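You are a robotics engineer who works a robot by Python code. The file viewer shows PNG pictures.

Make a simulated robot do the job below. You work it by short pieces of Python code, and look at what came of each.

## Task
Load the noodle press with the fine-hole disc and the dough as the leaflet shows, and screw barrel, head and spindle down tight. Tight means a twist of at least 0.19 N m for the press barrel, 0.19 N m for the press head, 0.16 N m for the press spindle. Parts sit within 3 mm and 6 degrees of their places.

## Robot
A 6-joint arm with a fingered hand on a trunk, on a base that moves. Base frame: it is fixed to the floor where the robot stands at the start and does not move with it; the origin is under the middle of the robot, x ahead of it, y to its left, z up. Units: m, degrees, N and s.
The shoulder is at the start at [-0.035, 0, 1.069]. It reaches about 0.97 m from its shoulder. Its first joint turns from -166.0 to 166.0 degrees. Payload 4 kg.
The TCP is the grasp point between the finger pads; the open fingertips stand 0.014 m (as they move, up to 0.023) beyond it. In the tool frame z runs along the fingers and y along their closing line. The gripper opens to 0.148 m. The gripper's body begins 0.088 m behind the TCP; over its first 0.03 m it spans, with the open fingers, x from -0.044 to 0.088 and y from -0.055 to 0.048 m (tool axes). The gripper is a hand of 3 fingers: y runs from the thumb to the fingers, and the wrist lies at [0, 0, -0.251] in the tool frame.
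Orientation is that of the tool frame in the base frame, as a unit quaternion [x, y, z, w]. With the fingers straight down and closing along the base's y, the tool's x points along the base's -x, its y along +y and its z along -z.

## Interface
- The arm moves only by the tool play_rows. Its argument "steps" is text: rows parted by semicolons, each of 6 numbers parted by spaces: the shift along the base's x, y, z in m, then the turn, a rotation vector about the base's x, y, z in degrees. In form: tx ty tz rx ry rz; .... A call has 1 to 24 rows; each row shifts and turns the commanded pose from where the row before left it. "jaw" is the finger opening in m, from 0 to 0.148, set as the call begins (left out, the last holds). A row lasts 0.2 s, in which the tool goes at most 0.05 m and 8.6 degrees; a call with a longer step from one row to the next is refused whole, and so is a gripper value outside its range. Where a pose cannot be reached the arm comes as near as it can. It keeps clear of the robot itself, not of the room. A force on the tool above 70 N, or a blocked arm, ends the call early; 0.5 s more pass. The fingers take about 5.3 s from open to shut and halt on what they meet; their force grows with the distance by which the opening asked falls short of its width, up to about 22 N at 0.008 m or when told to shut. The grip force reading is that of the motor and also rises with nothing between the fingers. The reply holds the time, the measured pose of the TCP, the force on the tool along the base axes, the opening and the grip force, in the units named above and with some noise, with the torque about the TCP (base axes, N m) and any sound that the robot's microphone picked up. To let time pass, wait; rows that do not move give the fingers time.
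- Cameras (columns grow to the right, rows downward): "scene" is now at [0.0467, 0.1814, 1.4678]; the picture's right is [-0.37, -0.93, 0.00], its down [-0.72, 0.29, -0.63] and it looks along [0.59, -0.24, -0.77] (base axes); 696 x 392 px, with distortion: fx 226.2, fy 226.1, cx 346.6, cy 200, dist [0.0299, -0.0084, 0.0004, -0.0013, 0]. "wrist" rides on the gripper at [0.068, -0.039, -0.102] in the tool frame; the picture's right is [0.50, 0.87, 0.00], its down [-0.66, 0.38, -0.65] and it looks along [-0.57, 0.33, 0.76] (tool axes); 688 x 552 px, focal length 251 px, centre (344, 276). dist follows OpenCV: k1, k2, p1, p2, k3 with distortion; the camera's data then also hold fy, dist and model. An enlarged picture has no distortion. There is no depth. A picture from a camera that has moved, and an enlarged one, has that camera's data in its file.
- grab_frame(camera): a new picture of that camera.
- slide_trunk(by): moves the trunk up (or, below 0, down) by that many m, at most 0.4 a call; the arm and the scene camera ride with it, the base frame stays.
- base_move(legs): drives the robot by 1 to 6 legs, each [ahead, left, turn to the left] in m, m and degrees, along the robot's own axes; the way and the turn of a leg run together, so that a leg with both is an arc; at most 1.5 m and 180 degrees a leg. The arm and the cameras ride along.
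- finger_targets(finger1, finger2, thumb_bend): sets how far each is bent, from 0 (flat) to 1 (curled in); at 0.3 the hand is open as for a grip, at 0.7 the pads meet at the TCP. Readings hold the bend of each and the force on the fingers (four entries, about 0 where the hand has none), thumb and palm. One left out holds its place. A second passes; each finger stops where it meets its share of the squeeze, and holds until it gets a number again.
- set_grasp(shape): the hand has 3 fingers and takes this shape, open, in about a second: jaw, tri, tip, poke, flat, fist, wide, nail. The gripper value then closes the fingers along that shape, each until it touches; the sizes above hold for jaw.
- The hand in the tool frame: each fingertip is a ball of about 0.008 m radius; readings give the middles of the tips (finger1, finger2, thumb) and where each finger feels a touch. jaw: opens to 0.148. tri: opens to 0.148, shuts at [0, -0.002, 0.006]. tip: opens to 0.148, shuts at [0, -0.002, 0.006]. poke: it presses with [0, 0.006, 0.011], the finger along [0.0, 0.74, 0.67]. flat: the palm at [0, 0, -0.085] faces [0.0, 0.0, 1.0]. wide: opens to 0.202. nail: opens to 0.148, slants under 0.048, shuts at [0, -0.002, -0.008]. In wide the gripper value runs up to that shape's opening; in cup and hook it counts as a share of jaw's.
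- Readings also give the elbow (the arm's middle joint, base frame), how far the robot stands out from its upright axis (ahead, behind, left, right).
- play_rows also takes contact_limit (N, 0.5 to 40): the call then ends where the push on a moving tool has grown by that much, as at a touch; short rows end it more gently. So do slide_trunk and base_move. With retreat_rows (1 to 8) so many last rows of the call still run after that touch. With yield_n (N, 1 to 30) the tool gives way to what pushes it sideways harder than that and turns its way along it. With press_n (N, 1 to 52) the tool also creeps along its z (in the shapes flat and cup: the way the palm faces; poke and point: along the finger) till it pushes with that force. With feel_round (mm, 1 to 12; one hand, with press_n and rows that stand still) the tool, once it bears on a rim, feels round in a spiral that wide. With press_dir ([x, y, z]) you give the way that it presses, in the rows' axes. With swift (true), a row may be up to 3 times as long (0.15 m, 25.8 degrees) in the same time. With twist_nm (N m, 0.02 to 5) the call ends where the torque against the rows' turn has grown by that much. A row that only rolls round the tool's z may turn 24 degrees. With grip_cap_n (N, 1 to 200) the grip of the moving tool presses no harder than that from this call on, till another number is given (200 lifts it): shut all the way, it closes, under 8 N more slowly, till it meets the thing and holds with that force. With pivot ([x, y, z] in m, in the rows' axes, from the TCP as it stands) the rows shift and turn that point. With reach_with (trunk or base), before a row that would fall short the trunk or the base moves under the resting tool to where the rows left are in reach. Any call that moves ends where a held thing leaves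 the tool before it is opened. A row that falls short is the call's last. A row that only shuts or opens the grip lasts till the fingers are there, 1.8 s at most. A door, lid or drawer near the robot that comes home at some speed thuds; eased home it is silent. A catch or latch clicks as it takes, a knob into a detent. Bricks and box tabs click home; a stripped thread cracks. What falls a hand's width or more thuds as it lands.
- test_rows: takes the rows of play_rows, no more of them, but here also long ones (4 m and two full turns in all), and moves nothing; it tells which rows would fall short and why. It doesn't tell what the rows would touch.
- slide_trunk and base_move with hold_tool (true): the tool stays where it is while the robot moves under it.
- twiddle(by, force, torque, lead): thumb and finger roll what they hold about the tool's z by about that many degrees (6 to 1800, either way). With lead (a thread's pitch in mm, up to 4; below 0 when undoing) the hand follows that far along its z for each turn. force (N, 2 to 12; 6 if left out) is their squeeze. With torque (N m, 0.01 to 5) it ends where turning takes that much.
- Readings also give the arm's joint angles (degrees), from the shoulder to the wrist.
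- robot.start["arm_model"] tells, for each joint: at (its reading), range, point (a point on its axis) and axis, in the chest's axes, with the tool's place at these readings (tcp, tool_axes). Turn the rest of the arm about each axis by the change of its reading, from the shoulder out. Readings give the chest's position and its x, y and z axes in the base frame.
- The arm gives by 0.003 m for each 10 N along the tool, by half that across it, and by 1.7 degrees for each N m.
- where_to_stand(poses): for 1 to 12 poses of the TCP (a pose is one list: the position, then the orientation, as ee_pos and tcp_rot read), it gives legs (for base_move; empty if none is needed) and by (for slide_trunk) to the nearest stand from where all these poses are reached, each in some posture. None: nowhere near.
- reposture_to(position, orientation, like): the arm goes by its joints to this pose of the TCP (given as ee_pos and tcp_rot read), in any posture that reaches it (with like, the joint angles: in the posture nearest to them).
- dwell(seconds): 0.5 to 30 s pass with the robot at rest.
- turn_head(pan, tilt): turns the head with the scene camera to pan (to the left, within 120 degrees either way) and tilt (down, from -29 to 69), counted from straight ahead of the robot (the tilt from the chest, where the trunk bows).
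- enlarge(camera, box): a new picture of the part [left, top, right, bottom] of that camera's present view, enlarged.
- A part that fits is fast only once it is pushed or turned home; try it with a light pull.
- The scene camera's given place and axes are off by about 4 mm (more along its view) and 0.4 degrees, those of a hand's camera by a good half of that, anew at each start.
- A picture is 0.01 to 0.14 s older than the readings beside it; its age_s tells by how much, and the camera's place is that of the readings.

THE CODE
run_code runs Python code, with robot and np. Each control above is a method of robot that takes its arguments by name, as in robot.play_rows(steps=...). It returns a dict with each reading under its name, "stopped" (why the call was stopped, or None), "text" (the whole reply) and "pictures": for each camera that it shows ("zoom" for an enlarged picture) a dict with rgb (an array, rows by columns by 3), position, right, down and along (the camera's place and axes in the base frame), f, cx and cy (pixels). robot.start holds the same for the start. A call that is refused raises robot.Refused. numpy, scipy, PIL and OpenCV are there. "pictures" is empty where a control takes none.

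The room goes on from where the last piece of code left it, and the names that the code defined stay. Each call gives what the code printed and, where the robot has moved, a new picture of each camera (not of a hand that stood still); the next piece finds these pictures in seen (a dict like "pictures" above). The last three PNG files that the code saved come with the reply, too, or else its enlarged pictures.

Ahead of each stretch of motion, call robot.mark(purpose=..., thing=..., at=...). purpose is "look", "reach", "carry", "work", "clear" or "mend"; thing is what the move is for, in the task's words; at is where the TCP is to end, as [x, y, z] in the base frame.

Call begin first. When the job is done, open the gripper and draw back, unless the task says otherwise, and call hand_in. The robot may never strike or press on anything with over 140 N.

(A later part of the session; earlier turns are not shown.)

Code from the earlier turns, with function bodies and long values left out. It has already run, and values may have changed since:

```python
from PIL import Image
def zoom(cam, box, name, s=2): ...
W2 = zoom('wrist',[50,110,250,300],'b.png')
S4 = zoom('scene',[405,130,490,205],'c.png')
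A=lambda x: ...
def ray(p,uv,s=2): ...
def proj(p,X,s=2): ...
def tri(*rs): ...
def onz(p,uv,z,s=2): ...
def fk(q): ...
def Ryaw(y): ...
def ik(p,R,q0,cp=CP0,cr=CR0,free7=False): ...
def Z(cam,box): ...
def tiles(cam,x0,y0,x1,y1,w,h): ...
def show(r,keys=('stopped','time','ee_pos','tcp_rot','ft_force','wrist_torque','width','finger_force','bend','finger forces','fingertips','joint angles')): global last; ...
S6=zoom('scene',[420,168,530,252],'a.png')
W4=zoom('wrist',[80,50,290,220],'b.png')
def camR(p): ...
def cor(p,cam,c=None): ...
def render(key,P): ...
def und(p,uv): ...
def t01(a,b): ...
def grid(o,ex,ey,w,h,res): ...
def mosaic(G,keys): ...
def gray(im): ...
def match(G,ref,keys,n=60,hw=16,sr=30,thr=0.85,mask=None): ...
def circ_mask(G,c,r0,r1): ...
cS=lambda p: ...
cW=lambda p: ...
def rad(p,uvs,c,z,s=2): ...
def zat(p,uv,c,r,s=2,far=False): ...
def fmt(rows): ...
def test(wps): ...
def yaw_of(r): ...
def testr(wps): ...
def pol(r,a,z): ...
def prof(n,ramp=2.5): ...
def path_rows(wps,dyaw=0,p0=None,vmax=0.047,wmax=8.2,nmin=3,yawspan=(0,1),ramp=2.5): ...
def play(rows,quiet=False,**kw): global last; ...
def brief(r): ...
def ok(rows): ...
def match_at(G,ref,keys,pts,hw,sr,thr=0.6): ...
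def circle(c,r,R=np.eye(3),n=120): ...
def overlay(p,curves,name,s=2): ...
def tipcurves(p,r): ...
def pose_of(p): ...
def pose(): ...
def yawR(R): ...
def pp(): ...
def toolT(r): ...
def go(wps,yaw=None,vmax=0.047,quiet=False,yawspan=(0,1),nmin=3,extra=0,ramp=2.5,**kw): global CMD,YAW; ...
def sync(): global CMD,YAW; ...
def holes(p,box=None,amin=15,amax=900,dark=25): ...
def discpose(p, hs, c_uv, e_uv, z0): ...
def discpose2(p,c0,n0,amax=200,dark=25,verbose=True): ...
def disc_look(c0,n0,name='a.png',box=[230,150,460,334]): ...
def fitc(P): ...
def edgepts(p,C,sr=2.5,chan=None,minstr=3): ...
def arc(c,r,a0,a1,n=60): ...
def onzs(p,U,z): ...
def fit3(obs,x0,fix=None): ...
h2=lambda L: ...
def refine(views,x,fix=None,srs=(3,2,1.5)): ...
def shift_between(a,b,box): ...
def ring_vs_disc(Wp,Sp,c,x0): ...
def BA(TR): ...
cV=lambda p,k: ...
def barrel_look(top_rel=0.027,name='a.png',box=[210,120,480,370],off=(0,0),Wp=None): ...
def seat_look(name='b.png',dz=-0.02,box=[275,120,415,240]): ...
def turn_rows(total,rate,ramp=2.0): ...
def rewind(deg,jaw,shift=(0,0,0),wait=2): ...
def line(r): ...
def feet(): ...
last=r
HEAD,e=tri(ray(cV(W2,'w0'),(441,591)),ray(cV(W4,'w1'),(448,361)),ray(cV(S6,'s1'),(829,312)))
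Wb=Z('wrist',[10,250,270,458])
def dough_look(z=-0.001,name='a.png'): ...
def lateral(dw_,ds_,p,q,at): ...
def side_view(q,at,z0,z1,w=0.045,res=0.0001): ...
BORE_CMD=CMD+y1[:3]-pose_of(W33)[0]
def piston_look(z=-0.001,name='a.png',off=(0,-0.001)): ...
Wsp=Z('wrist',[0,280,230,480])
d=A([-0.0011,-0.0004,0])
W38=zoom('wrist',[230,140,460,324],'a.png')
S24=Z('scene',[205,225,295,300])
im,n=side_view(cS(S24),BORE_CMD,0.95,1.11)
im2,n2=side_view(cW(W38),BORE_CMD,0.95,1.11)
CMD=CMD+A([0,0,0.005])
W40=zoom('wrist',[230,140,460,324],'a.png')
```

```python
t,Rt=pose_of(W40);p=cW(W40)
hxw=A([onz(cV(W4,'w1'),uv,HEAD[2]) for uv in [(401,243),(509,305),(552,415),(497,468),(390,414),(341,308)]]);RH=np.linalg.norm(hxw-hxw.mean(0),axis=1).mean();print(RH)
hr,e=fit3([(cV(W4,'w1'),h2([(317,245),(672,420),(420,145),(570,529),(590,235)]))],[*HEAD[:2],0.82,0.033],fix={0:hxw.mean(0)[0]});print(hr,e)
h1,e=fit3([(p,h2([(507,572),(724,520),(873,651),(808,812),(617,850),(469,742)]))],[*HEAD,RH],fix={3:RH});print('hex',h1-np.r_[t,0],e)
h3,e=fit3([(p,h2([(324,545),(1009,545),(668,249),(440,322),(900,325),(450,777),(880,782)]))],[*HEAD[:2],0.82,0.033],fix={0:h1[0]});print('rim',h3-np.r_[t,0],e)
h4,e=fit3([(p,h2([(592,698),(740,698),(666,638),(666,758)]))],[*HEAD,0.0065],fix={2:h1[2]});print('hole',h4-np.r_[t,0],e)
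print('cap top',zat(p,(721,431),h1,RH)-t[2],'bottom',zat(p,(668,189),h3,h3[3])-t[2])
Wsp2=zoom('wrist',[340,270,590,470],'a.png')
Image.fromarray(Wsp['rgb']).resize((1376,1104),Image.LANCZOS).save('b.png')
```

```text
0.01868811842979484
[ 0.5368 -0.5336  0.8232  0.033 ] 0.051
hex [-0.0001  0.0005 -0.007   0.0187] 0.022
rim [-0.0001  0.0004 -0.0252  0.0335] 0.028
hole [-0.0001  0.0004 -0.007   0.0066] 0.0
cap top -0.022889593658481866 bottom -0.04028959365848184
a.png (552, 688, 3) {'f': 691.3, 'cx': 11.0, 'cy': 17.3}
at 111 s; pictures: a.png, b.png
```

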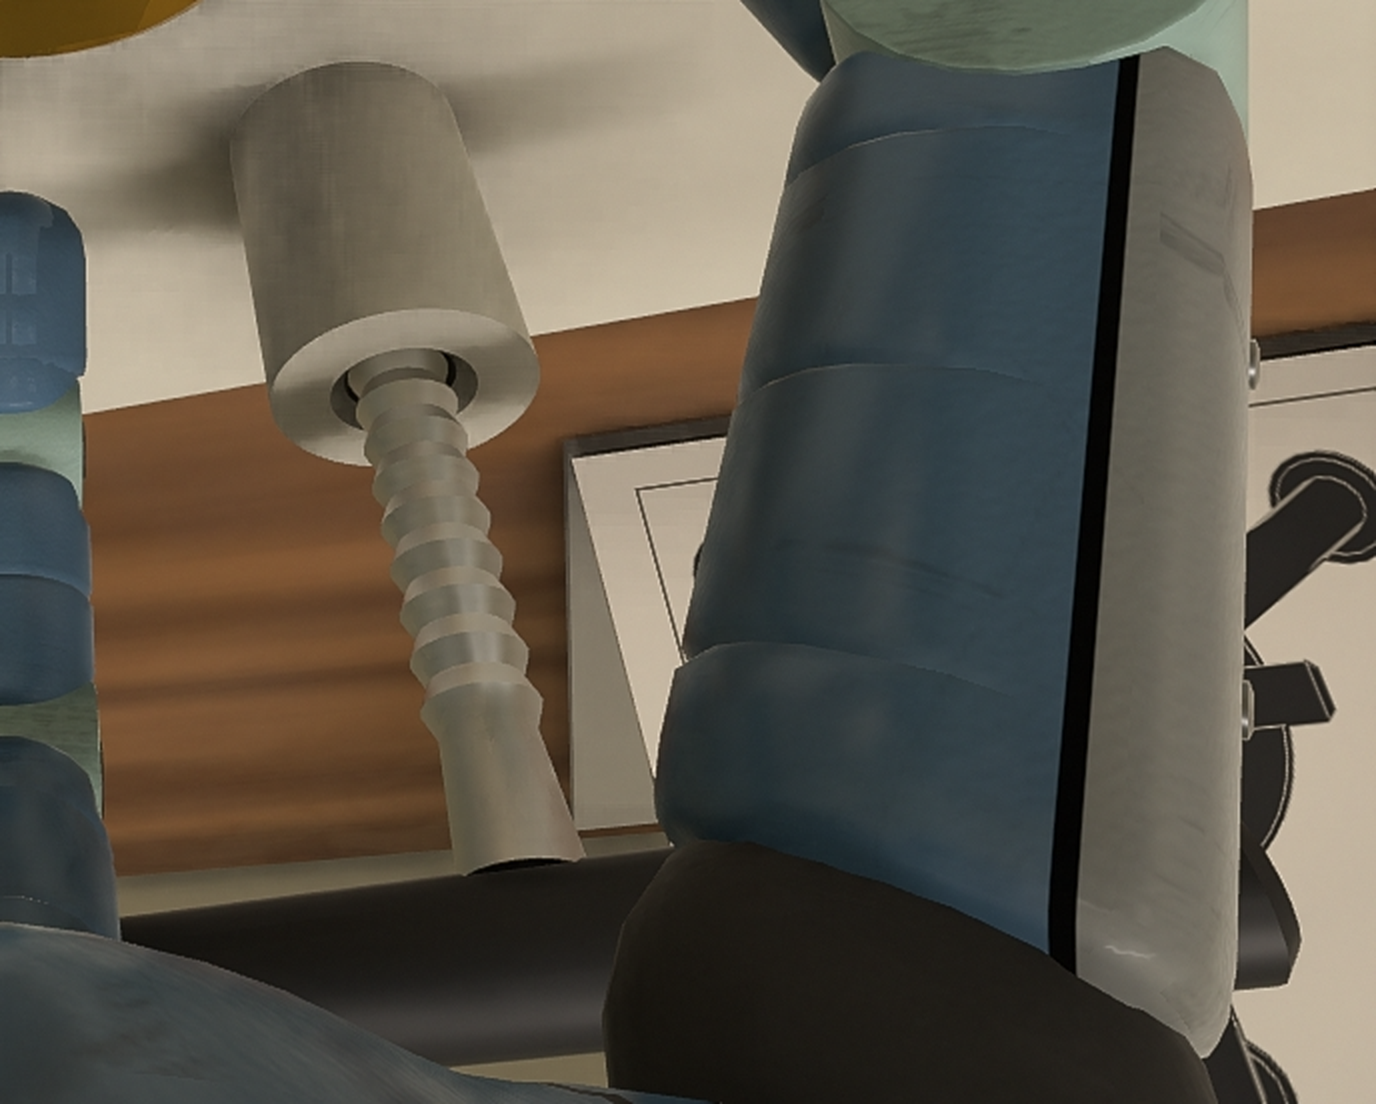

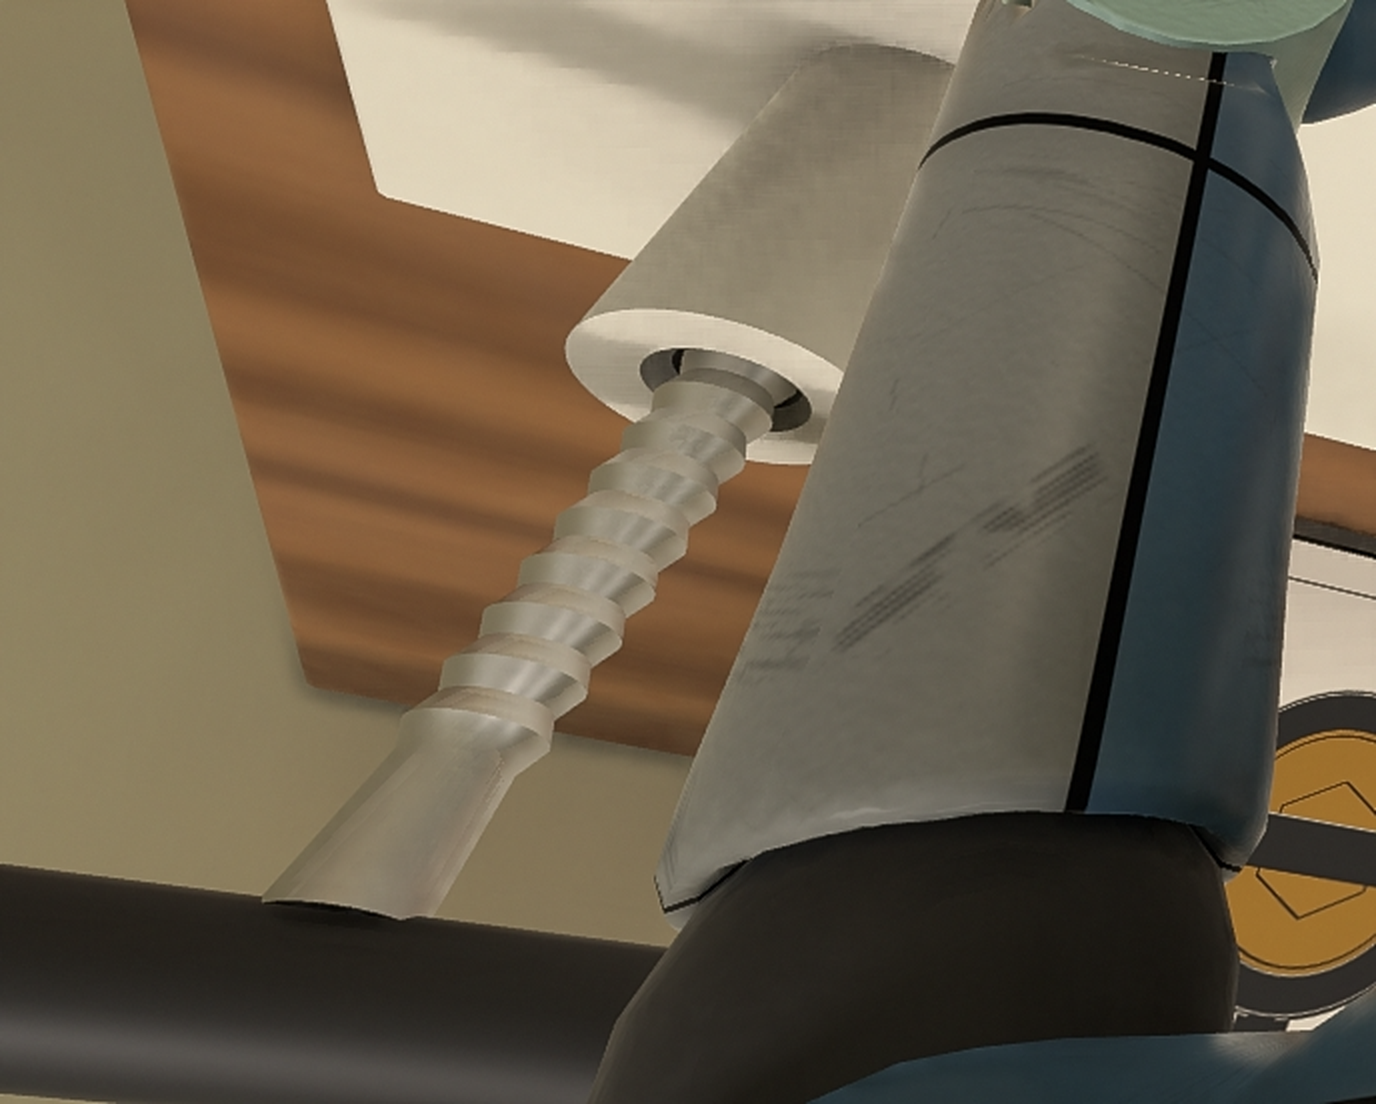

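```python
tW40=CMD.copy()
go([CMD+A([-0.0002,0.0004,-0.0235])],vmax=0.009,jaw=0.073,quiet=True);line(last)
r=play([[0]*6]*3,jaw=0.058,grip_cap_n=5)
def head_look(z=0.0015,name='a.png',off=(0,0),box=[215,130,475,338]):
    Wp=Z('wrist',box);t,Rt=pose_of(Wp);p=cW(Wp);az=yawR(Rt)+210
    b,e2=refine([(p,[(az+80,az+150),(az-150,az-80),(az-30,az+30)])],np.r_[t+Rt@A([*off,z]),0.0334],fix={3:0.0334},srs=(8,5,3,1.5))
    a,e=refine([(p,[(0,360)])],np.r_[b[:3]+A([0,0,0.0182]),0.0066],fix={2:b[2]+0.0182,3:0.0066},srs=(10,6,3,1.5))
    print('rim tool',Rt.T@(b[:3]-t),'rel',b[:3]-t,e2,'hole rel',a[:3]-t,e,'lean',np.degrees((a-b)[:2]/0.0182).round(1))
    overlay(p,[circle(a[:3],a[3]),circle(b[:3],b[3])],name);return Wp,a,b
W41,a,b=head_look()
```

```text
{'stopped': None, 'time': 111.9, 'ee_pos': [0.5375, -0.5342, 0.8219], 'ft_force': [-0.1, 0.6, 1.1], 'mean force': None, 'wrist_torque': [0.07, 0.01, 0.0], 'width': 0.0735, 'finger forces': [0.0, 0.0, 0.0, 0.0, 0.1, 0.0]} j7 -104.0 []
time: 113.1
ee_pos: [0.5374, -0.5342, 0.822]
tcp_rot: [0.381, 0.924, 0.0, -0.002]
ft_force: [-0.6, -0.2, 0.1]
mean force: [-0.33, -0.27, 0.25]
wrist_torque: [0.02, 0.03, 0.0]
width: 0.0618
finger_force: 5.3
bend: [0.53, 0.54, 0.53]
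finger forces: [4.7, 3.7, 0.0, 0.1, 4.4, 0.1]
fingertips: [[0.034, 0.0202, 0.0057], [-0.0326, 0.0188, 0.0061], [-0.0003, -0.0386, 0.0061]]
touch: [[0.03, 0.0157, 0.0056], [-0.027, 0.0152, 0.007], [0.0009, -0.0331, 0.0061]]
joint angles: [52.9, 46.9, 0.0, 76.7, 9.9, 51.1, -104.0]
joints allow a turn about the tool's z of: [270.0, -60.0] 
yaw -44.8
rim tool [0.0001 0.0004 0.0018] rel [ 0.0002  0.0003 -0.0018] 0.037 hole rel [0.0004 0.0003 0.0164] 0.02 lean [ 0.5 -0.1]
at 113 s; pictures: scene, wrist, a.png
```

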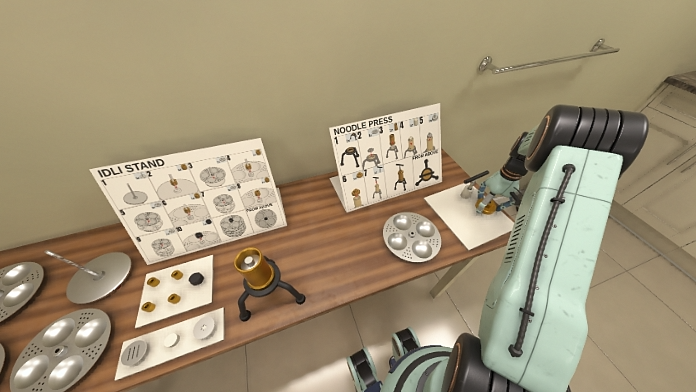

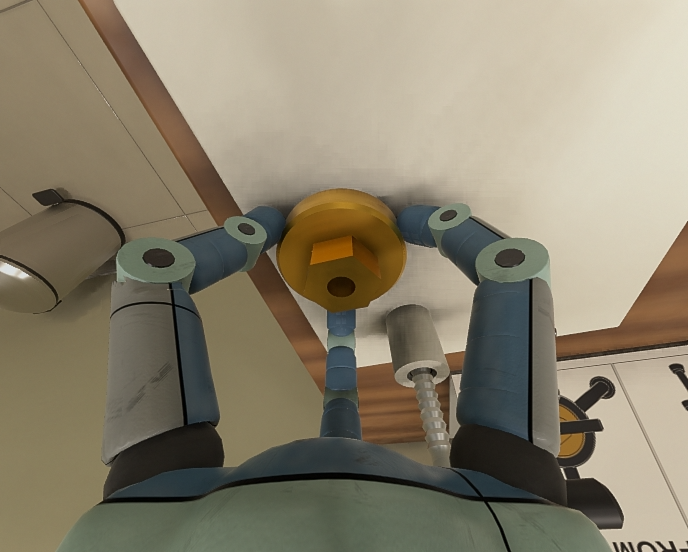

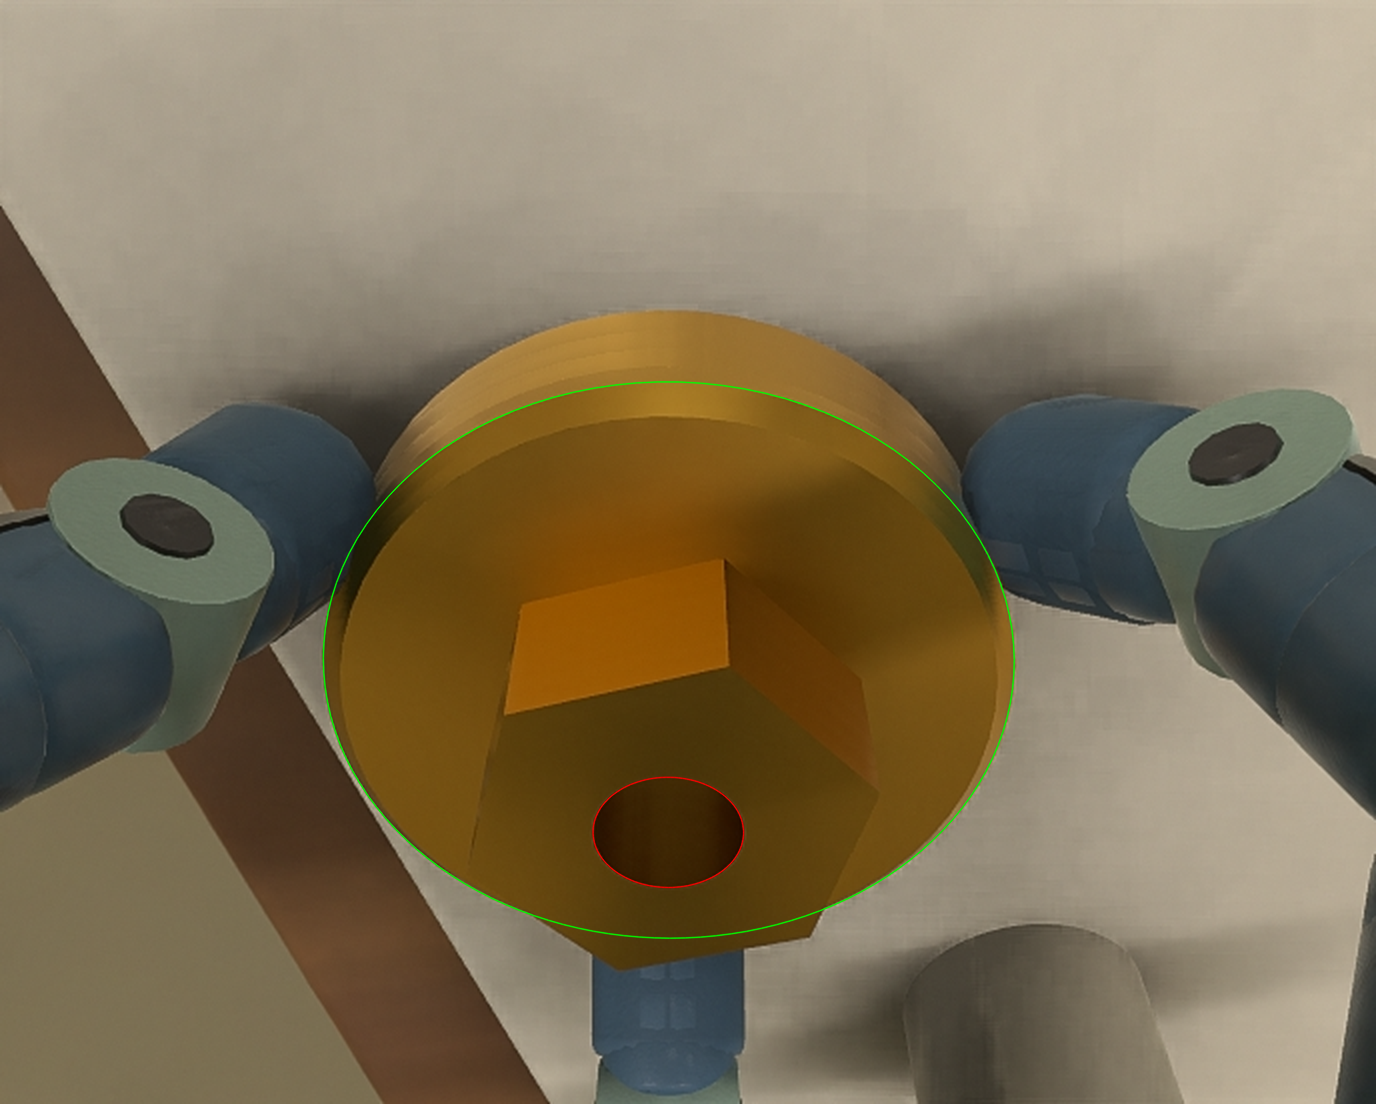

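```python
wr=robot.grab_frame(camera='wrist')['pictures']['wrist'];t,Rt=pose_of(wr)
def onfinger(wr,uv,az,lat):
    t,Rt=pose_of(wr);o,d=ray(cW(wr),uv,1);o=Rt.T@(o-t);d=Rt.T@d
    u=A([np.cos(np.radians(az)),np.sin(np.radians(az)),0]);n=A([-u[1],u[0],0]);n*=np.sign(n@o)
    X=o+d*(lat-o@n)/(d@n);return (1000*A([X@u,X[2]])).round(1)
for uv in [(510,257),(549,262),(476,266),(448,215),(557,452),(455,420)]: print(uv,onfinger(wr,uv,30,0.0095))
S27=zoom('scene',[420,168,530,252],'a.png')
BL,e=tri(ray(cV(S4,'s0'),(626,155)),ray(cV(S6,'s1'),(603,124)));print(BL,e)
BR,e=tri(ray(cV(S4,'s0'),(846,89)),ray(cV(W2,'w0'),(172,880)),ray(cV(S6,'s1'),(822,44)),ray(cV(W4,'w1'),(66,748)));print(BR,e)
overlay(cS(S27),[np.linspace(BL,BR,5)],'a.png')
overlay(cW(Wb),[np.linspace(BL,BR,5)],'b.png')
```

```text
(510, 257) [ 60.5 -45.2]
(549, 262) [ 66.7 -51.4]
(476, 266) [ 52.  -43.8]
(448, 215) [ 53.4 -13.5]
(557, 452) [ 47.2 -89.1]
(455, 420) [ 33.2 -81.8]
a.png (390, 696, 3) {'f': 1052.1, 'cx': -243.5, 'cy': 148.5}
[ 0.6072 -0.4492  0.9104] [0.0, 0.0]
[ 0.611  -0.5579  0.91  ] [0.0004, 0.0001, 0.0001, 0.0004]
at 113 s; pictures: a.png, b.png
```

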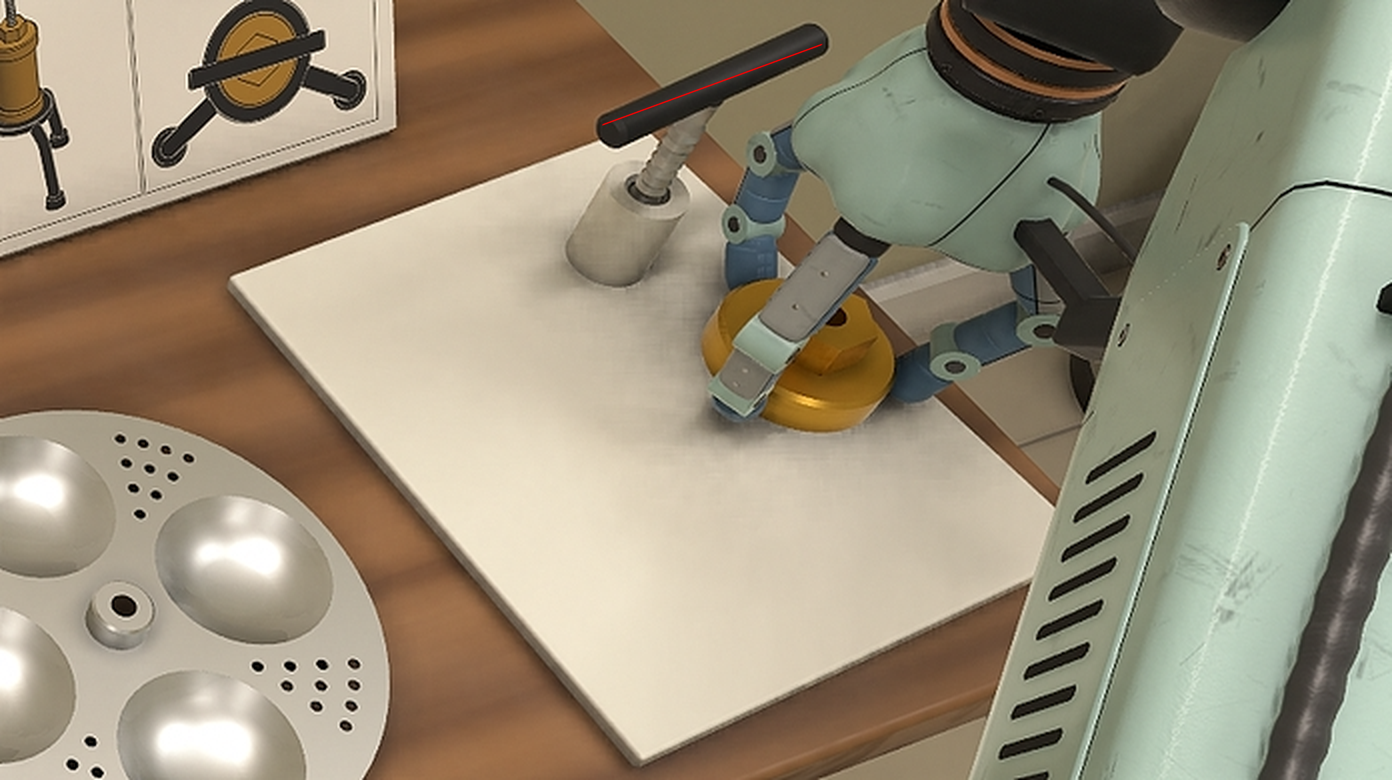

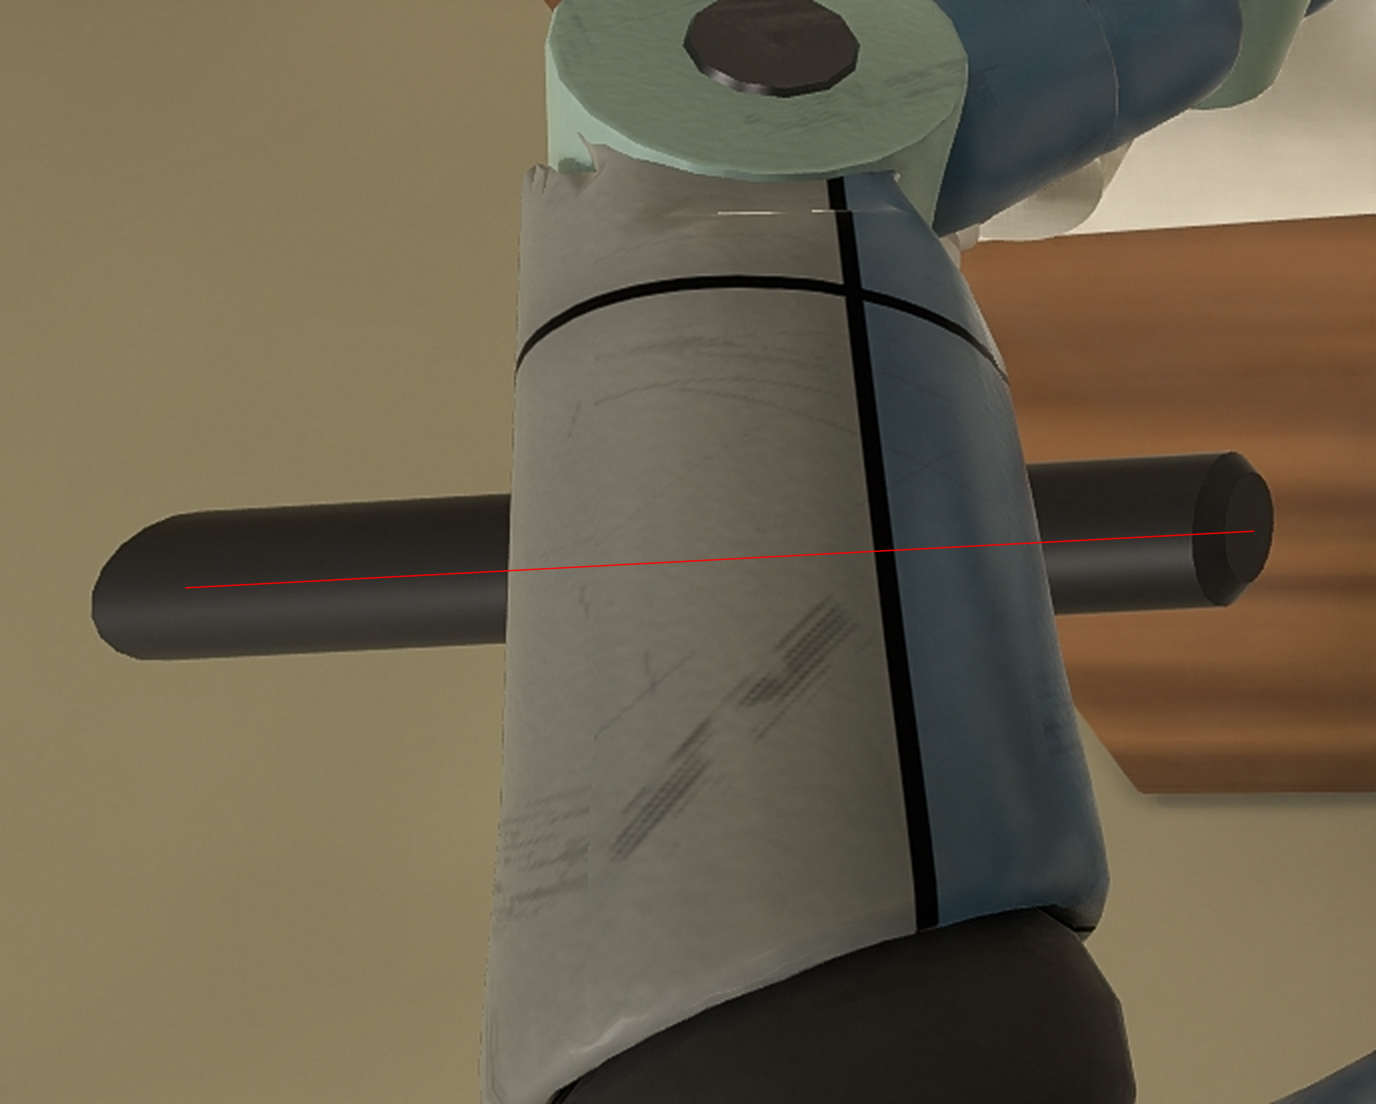

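```python
robot.mark(purpose='carry',thing='press head',at=[0.524,0.248,1.03])
go([CMD+A([-0.005,0,0.014])],vmax=0.008,quiet=True);line(last)
Wq,a2,b2=head_look()
if not last['stopped'] and abs(b2[2]-pose_of(Wq)[0][2]+0.0018)<0.0015 and min(last['finger forces'][i] for i in (0,1,4))>2.5:
    go([CMD+A([-0.018,0.004,0.045]),[0.515,-0.47,0.955],[0.545,-0.22,1.02],[0.545,0.12,1.054],[0.526,0.238,1.052],[0.5243,0.2483,1.04]],yaw=120,vmax=0.044,yawspan=(0.13,1),ramp=2.5)
    t,Rt=pp()
    W42,a,b=head_look(z=0.002)
    S28=Z('scene',[205,225,295,300])
    im,n=side_view(cS(S28),BORE_CMD,0.93,1.09);im2,n2=side_view(cW(W42),BORE_CMD,0.93,1.09);print(n,n2)
    Image.fromarray(np.hstack([im[:,50:850],im2[:,50:850]])).save('c.png')
```

```text
{'stopped': None, 'time': 114.3, 'ee_pos': [0.5308, -0.5335, 0.8359], 'ft_force': [0.1, 0.0, -3.1], 'mean force': None, 'wrist_torque': [-0.01, -0.04, -0.03], 'width': 0.062, 'finger forces': [4.9, 3.5, 0.0, 0.0, 4.5, 0.1]} j7 -104.5 []
rim tool [-0.0002  0.0005  0.0022] rel [ 0.0005  0.0002 -0.0022] 0.05 hole rel [0.0007 0.0002 0.016 ] 0.021 lean [ 0.6 -0.2]
time: 120.4
ee_pos: [0.522, 0.2476, 1.0429]
tcp_rot: [0.867, -0.499, 0.001, 0.0]
ft_force: [-0.1, 0.0, -3.4]
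wrist_torque: [-0.02, 0.01, 0.02]
width: 0.0622
finger_force: 4.8
bend: [0.53, 0.54, 0.53]
finger forces: [5.1, 2.9, 0.0, 0.0, 4.7, 0.0]
fingertips: [[0.0348, 0.0191, 0.0059], [-0.0326, 0.0188, 0.0061], [-0.0003, -0.0386, 0.0061]]
touch: [[0.0298, 0.0154, 0.0061], [-0.0267, 0.0162, 0.0058], [0.0009, -0.0343, 0.0059]]
joint angles: [-43.6, 9.0, 0.0, 101.0, -7.8, 63.0, -163.5]
joints allow a turn about the tool's z of: [330.0, 0.0] 
yaw 120.2
TCP [0.5238 0.2479 1.0437] yaw 120.2 axis deg [ 0.23 -0.17]
rim tool [0.0001 0.0001 0.0019] rel [-0.     -0.0002 -0.0019] 0.055 hole rel [0.0001 0.     0.0163] 0.023 lean [0.4 0.6]
[ 0.387  -0.9221  0.    ] [0.518  0.8554 0.    ]
at 120 s; pictures: scene, wrist, a.png, c.png
```

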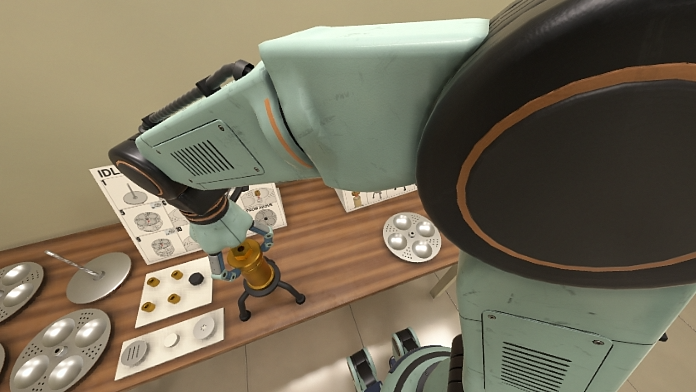

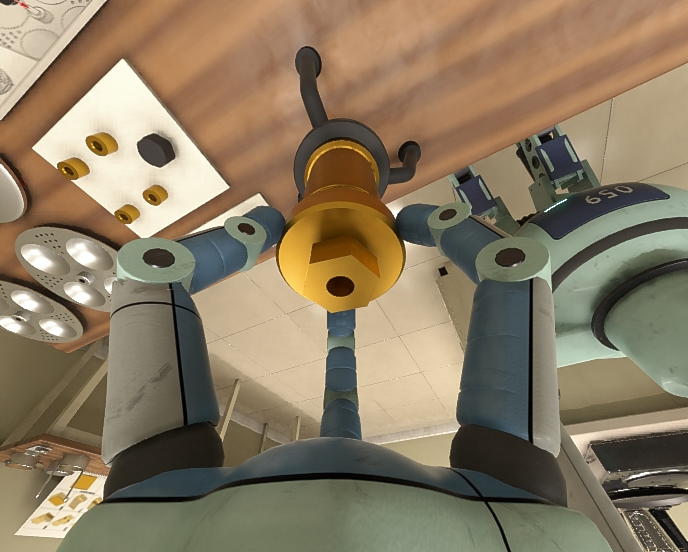

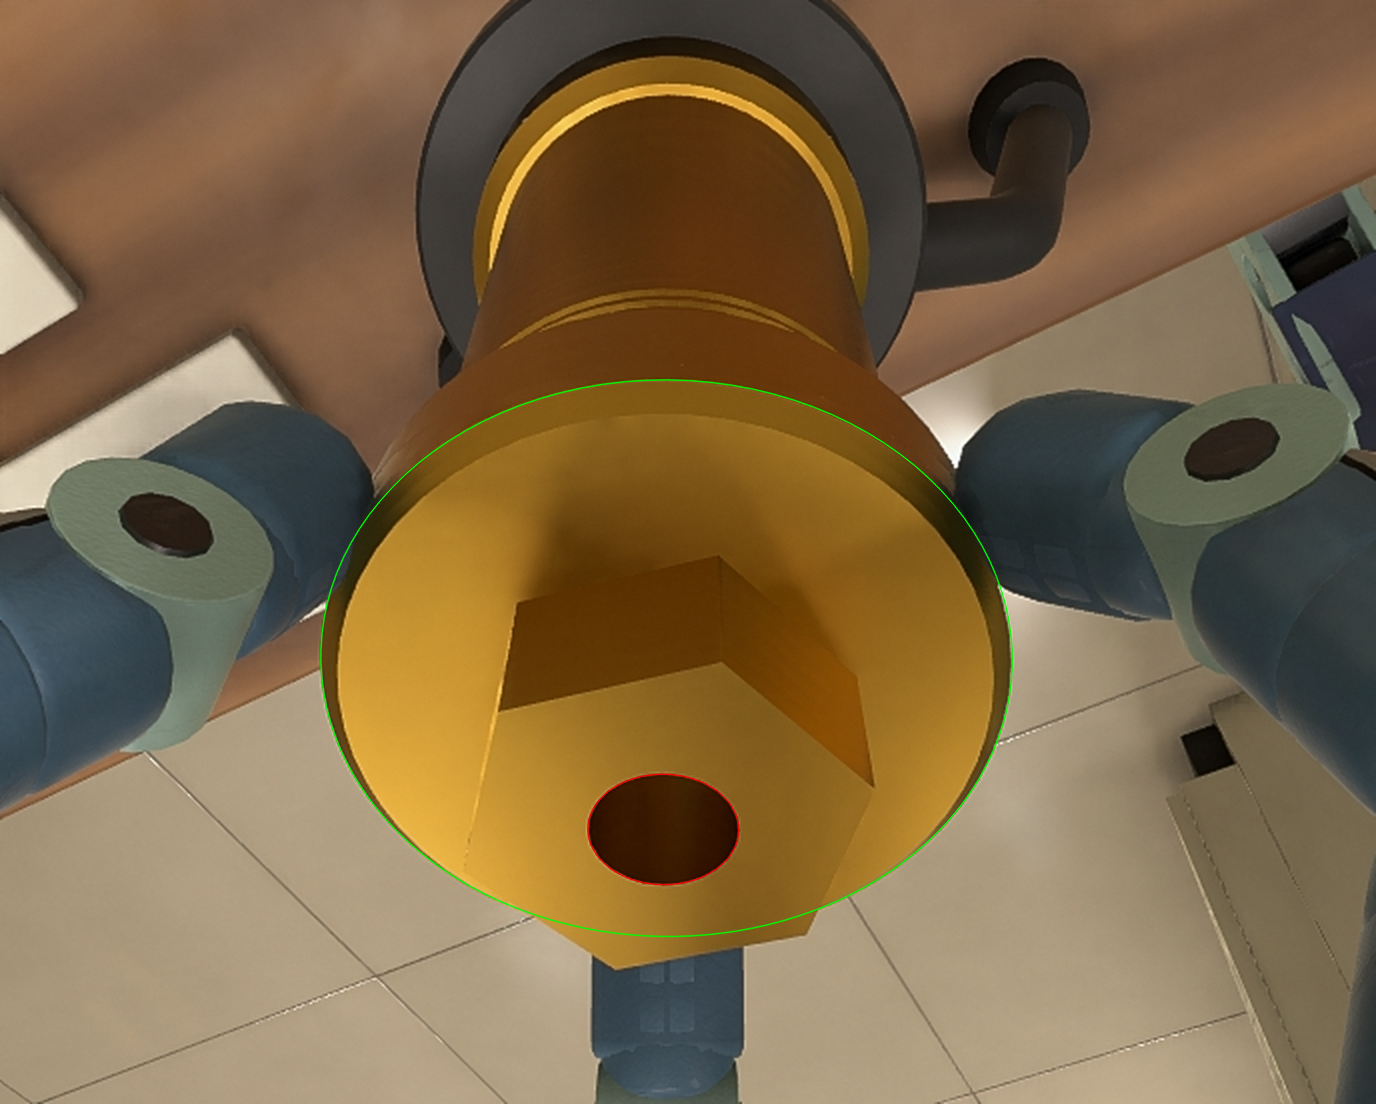

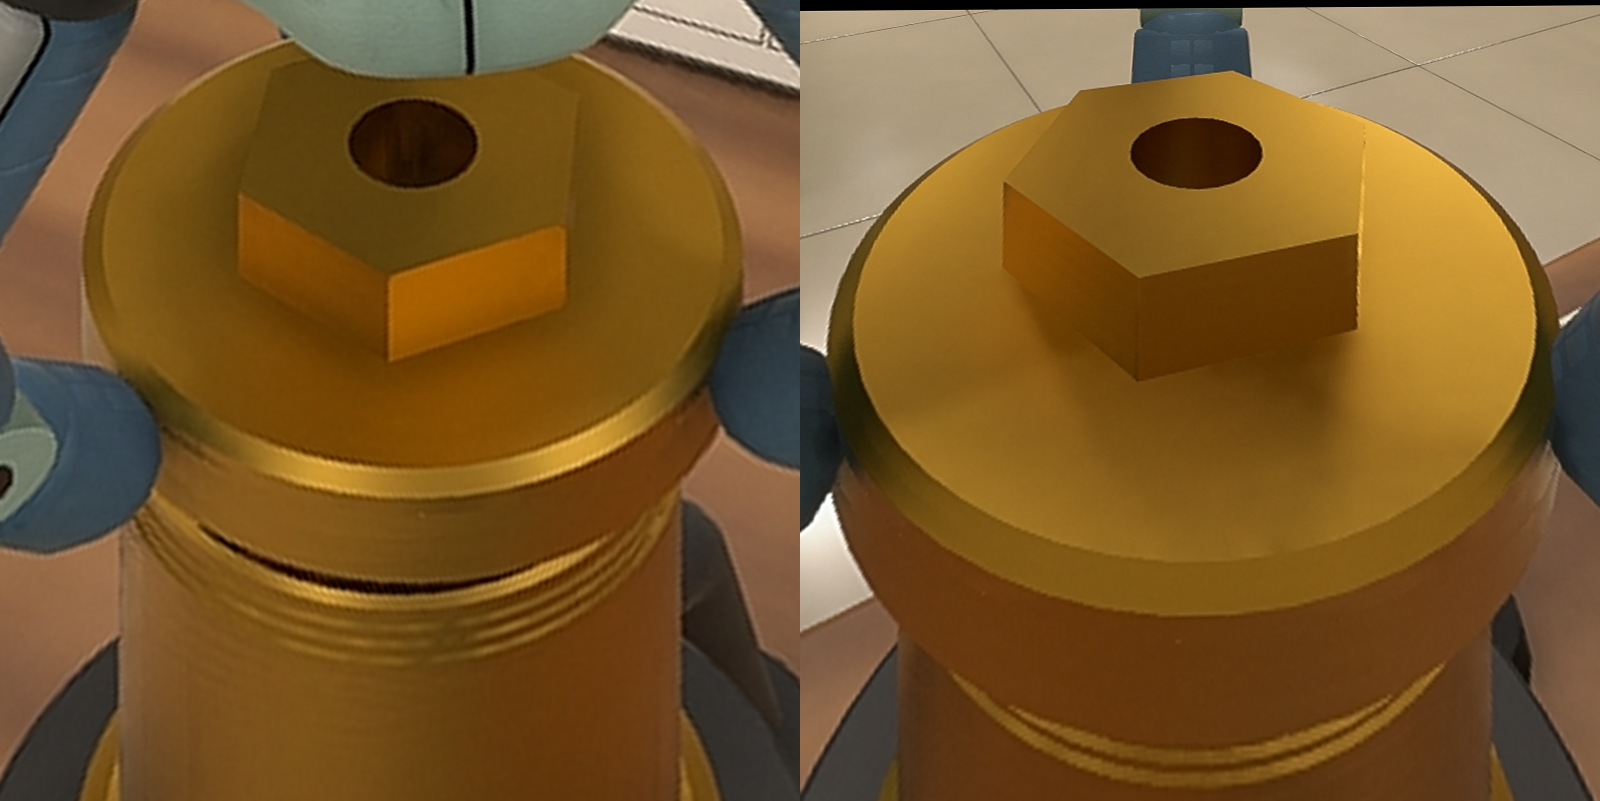

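```python
sync()
def sides(name='c.png',z0=0.93,z1=1.09,box=[215,130,475,338]):
    S=Z('scene',[205,225,295,300]);W=Z('wrist',box)
    im,n=side_view(cS(S),BORE_CMD,z0,z1);im2,n2=side_view(cW(W),BORE_CMD,z0,z1);print(n,n2)
    Image.fromarray(np.hstack([im[:,50:850],im2[:,50:850]])).save(name)
rows=[[-0.0007,0.001,-0.0015,0,0,0],[-0.0003,0.0004,-0.003,0,0,0],[0,0,-0.0025,0,0,0]]+[[0,0,-0.0012,0,0,0]]*9
r=play(rows,contact_limit=3.5);sync()
t,Rt=pp()
W43,a,b=head_look(z=0.002);sides()
```

```text
time: 123.5
ee_pos: [0.5231, 0.2494, 1.0252]
tcp_rot: [0.867, -0.499, 0.001, 0.0]
ft_force: [0.2, 0.0, -1.6]
wrist_torque: [-0.01, 0.02, -0.01]
width: 0.0632
finger_force: 5.0
bend: [0.53, 0.54, 0.53]
finger forces: [5.2, 3.0, 0.0, 0.0, 5.1, 0.0]
fingertips: [[0.0348, 0.0191, 0.0059], [-0.0326, 0.0188, 0.0061], [0.0001, -0.0385, 0.0048]]
touch: [[0.0299, 0.0165, 0.0065], [-0.0276, 0.0163, 0.0064], [0.0013, -0.0328, 0.0052]]
joint angles: [-43.4, 10.0, 0.0, 102.6, -8.0, 60.5, -163.2]
joints allow a turn about the tool's z of: [330.0, -10.0]
stopped in row 12: the force on the tool changed by as much as was asked; the commanded pose now lies on the row's line, as far along as the tool got 
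yaw 120.2
TCP [0.524  0.2489 1.0254] yaw 120.2 axis deg [ 0.25 -0.18]
rim tool [-0.0002  0.0007  0.0018] rel [-0.0007 -0.0001 -0.0018] 0.035 hole rel [-0.0008 -0.      0.0164] 0.043 lean [-0.3  0.4]
[ 0.387  -0.9221  0.    ] [0.5076 0.8616 0.    ]
at 124 s; pictures: scene, wrist, a.png, c.png
```

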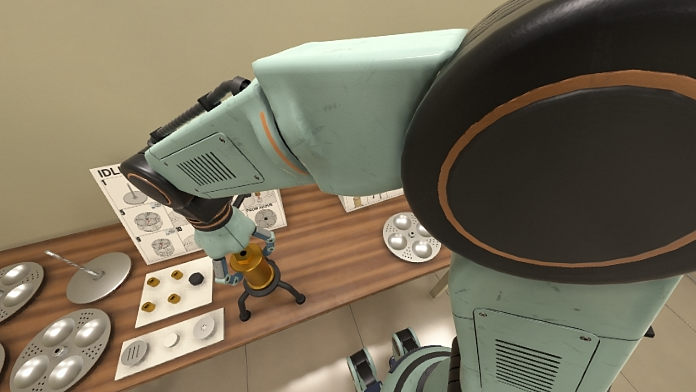

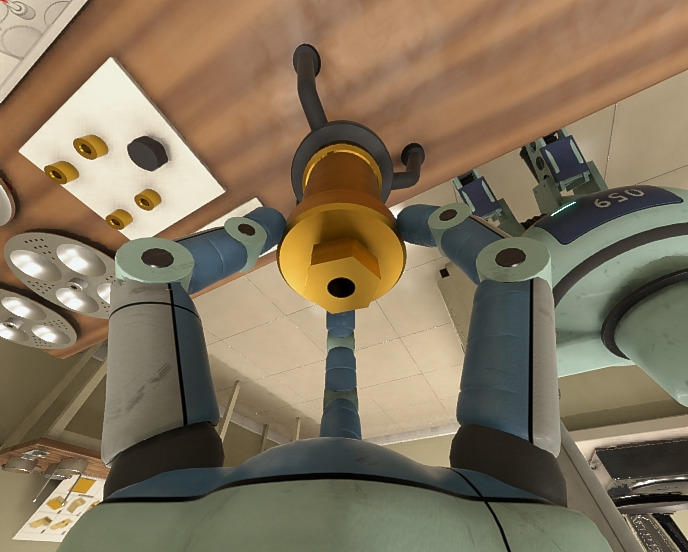

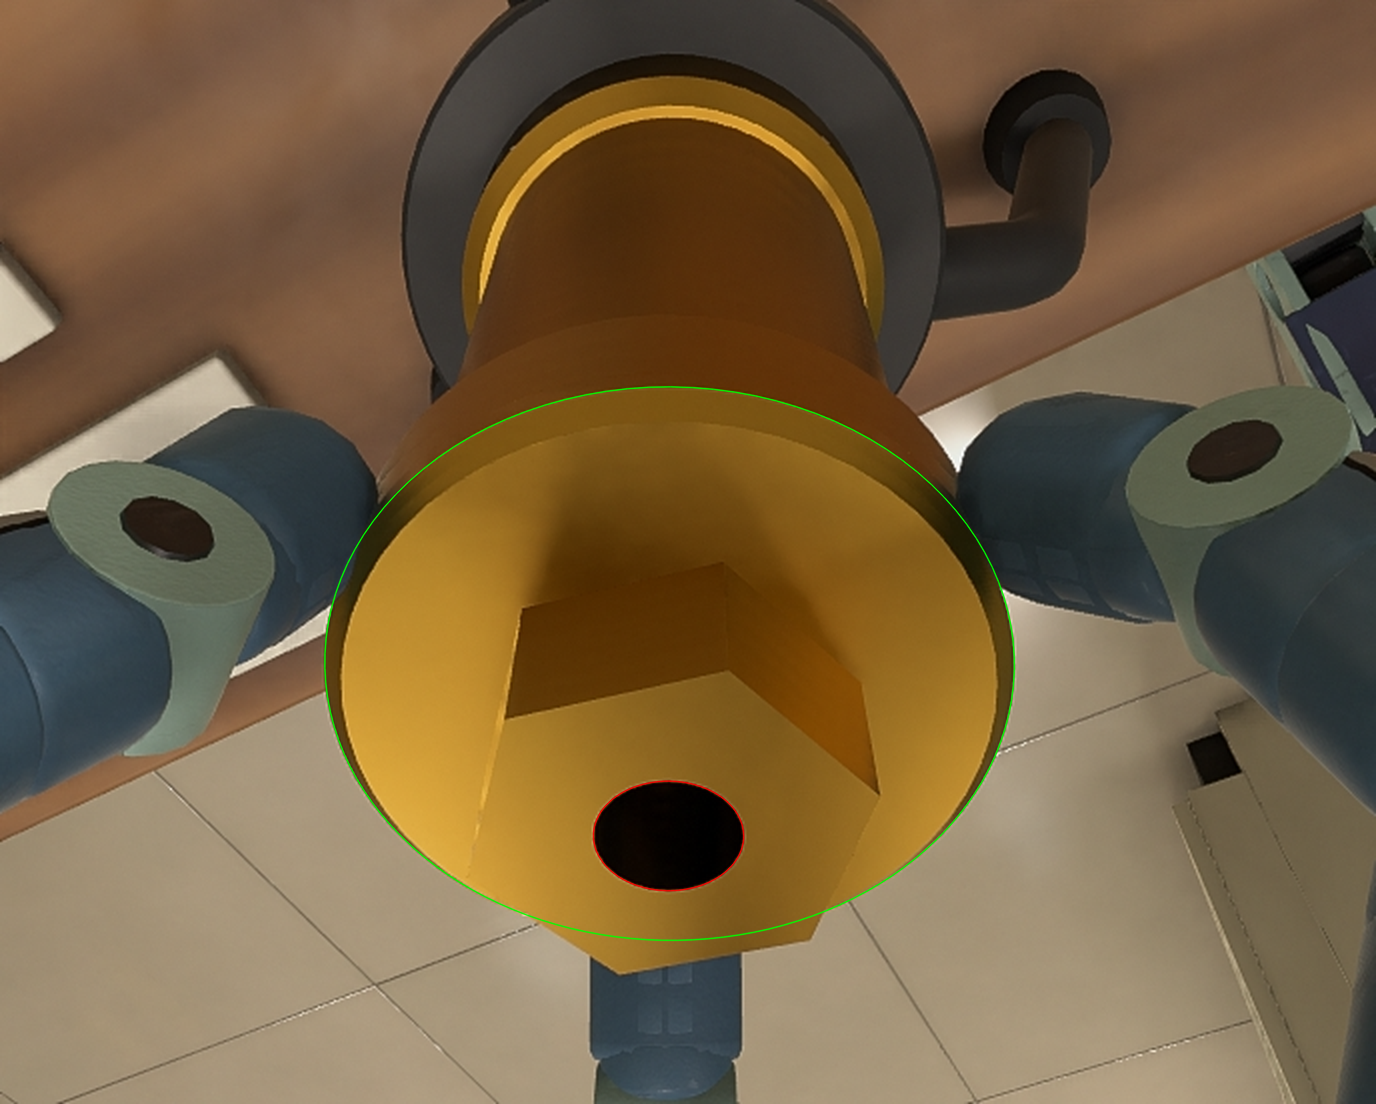

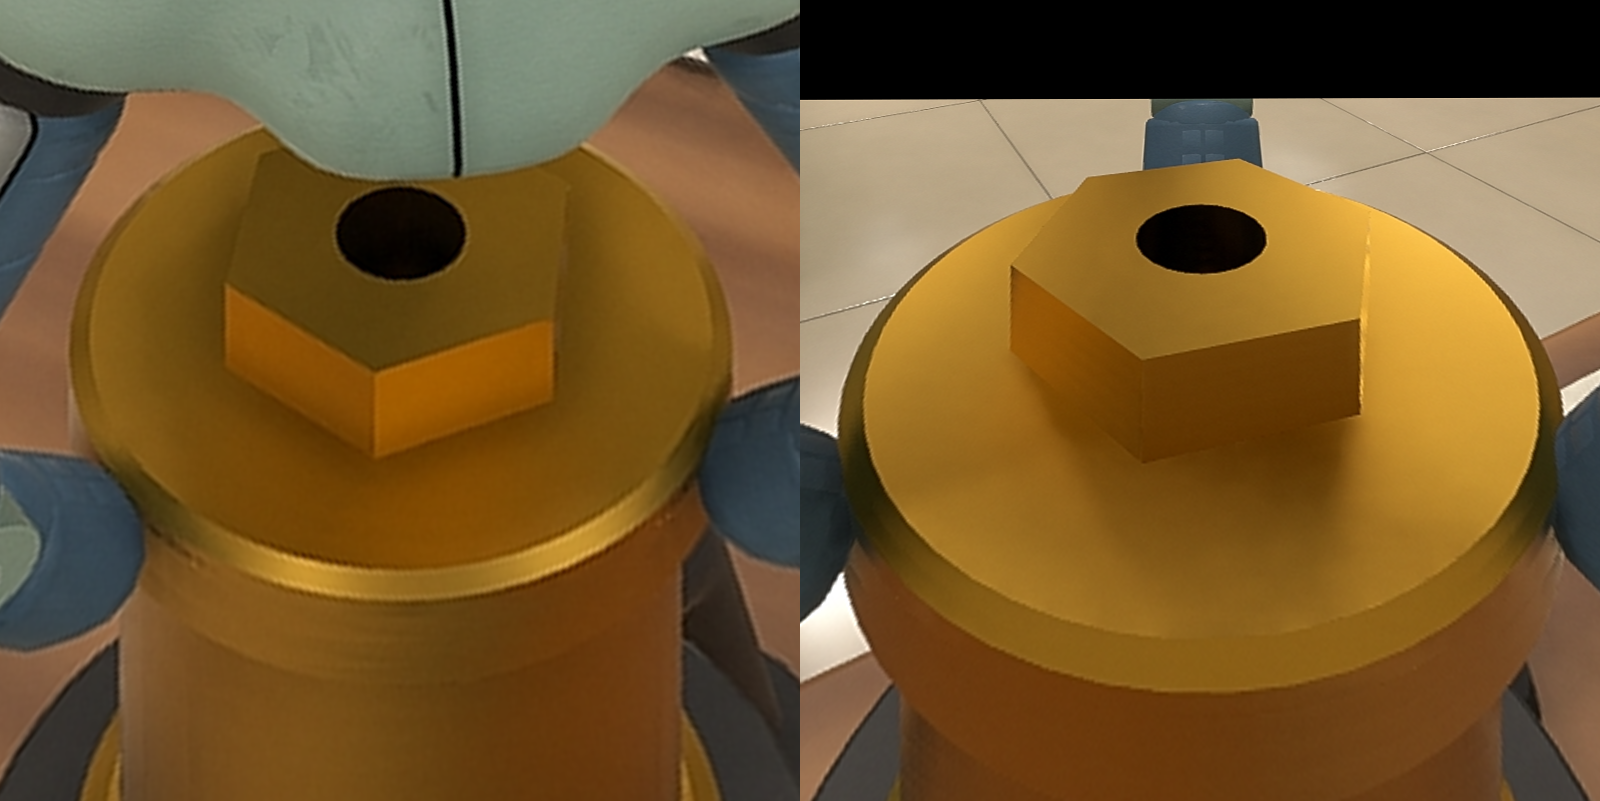

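```python
robot.mark(purpose='work',thing='press head',at=[0.5235,0.2485,1.02])
rows=np.vstack([[[-0.0004,-0.0002,-0.0006,0,0,0]],turn_rows(-324,16)])
print(len(rows),ok(rows))
r=play(rows,press_n=3,twist_nm=0.17,jaw=0.054,grip_cap_n=6)
t,Rt=pp()
W44,a,b=head_look(z=0.002);sides();print(feet())
```

```text
24 True
time: 129.1
ee_pos: [0.5236, 0.2481, 1.0235]
tcp_rot: [0.978, -0.207, 0.003, -0.004]
ft_force: [1.3, -1.5, 0.1]
wrist_torque: [-0.02, 0.0, 0.02]
width: 0.0615
finger_force: 6.2
bend: [0.53, 0.54, 0.53]
finger forces: [5.4, 4.6, 0.0, 0.0, 5.4, 0.0]
fingertips: [[0.0337, 0.019, 0.0061], [-0.0331, 0.0198, 0.0064], [0.0003, -0.0385, 0.0065]]
touch: [[0.0298, 0.0162, 0.0059], [-0.0275, 0.0169, 0.0062], [-0.0018, -0.0329, 0.0059]]
joint angles: [-43.2, 9.8, 0.0, 103.3, -7.9, 59.4, 160.6]
joints allow a turn about the tool's z of: [10.0, -330.0] 
yaw 156.1
TCP [0.5248 0.2475 1.0236] yaw 156.2 axis deg [0.61 0.28]
rim tool [-0.0008  0.0011  0.002 ] rel [-0.0012 -0.0007 -0.002 ] 0.058 hole rel [-0.0014 -0.0006  0.0162] 0.04 lean [-0.6  0.2]
[ 0.3871 -0.922   0.    ] [-0.0734  0.9973  0.    ]
[-0.2  0.8 -0.1  0.6]
at 129 s; pictures: scene, wrist, a.png, c.png
```

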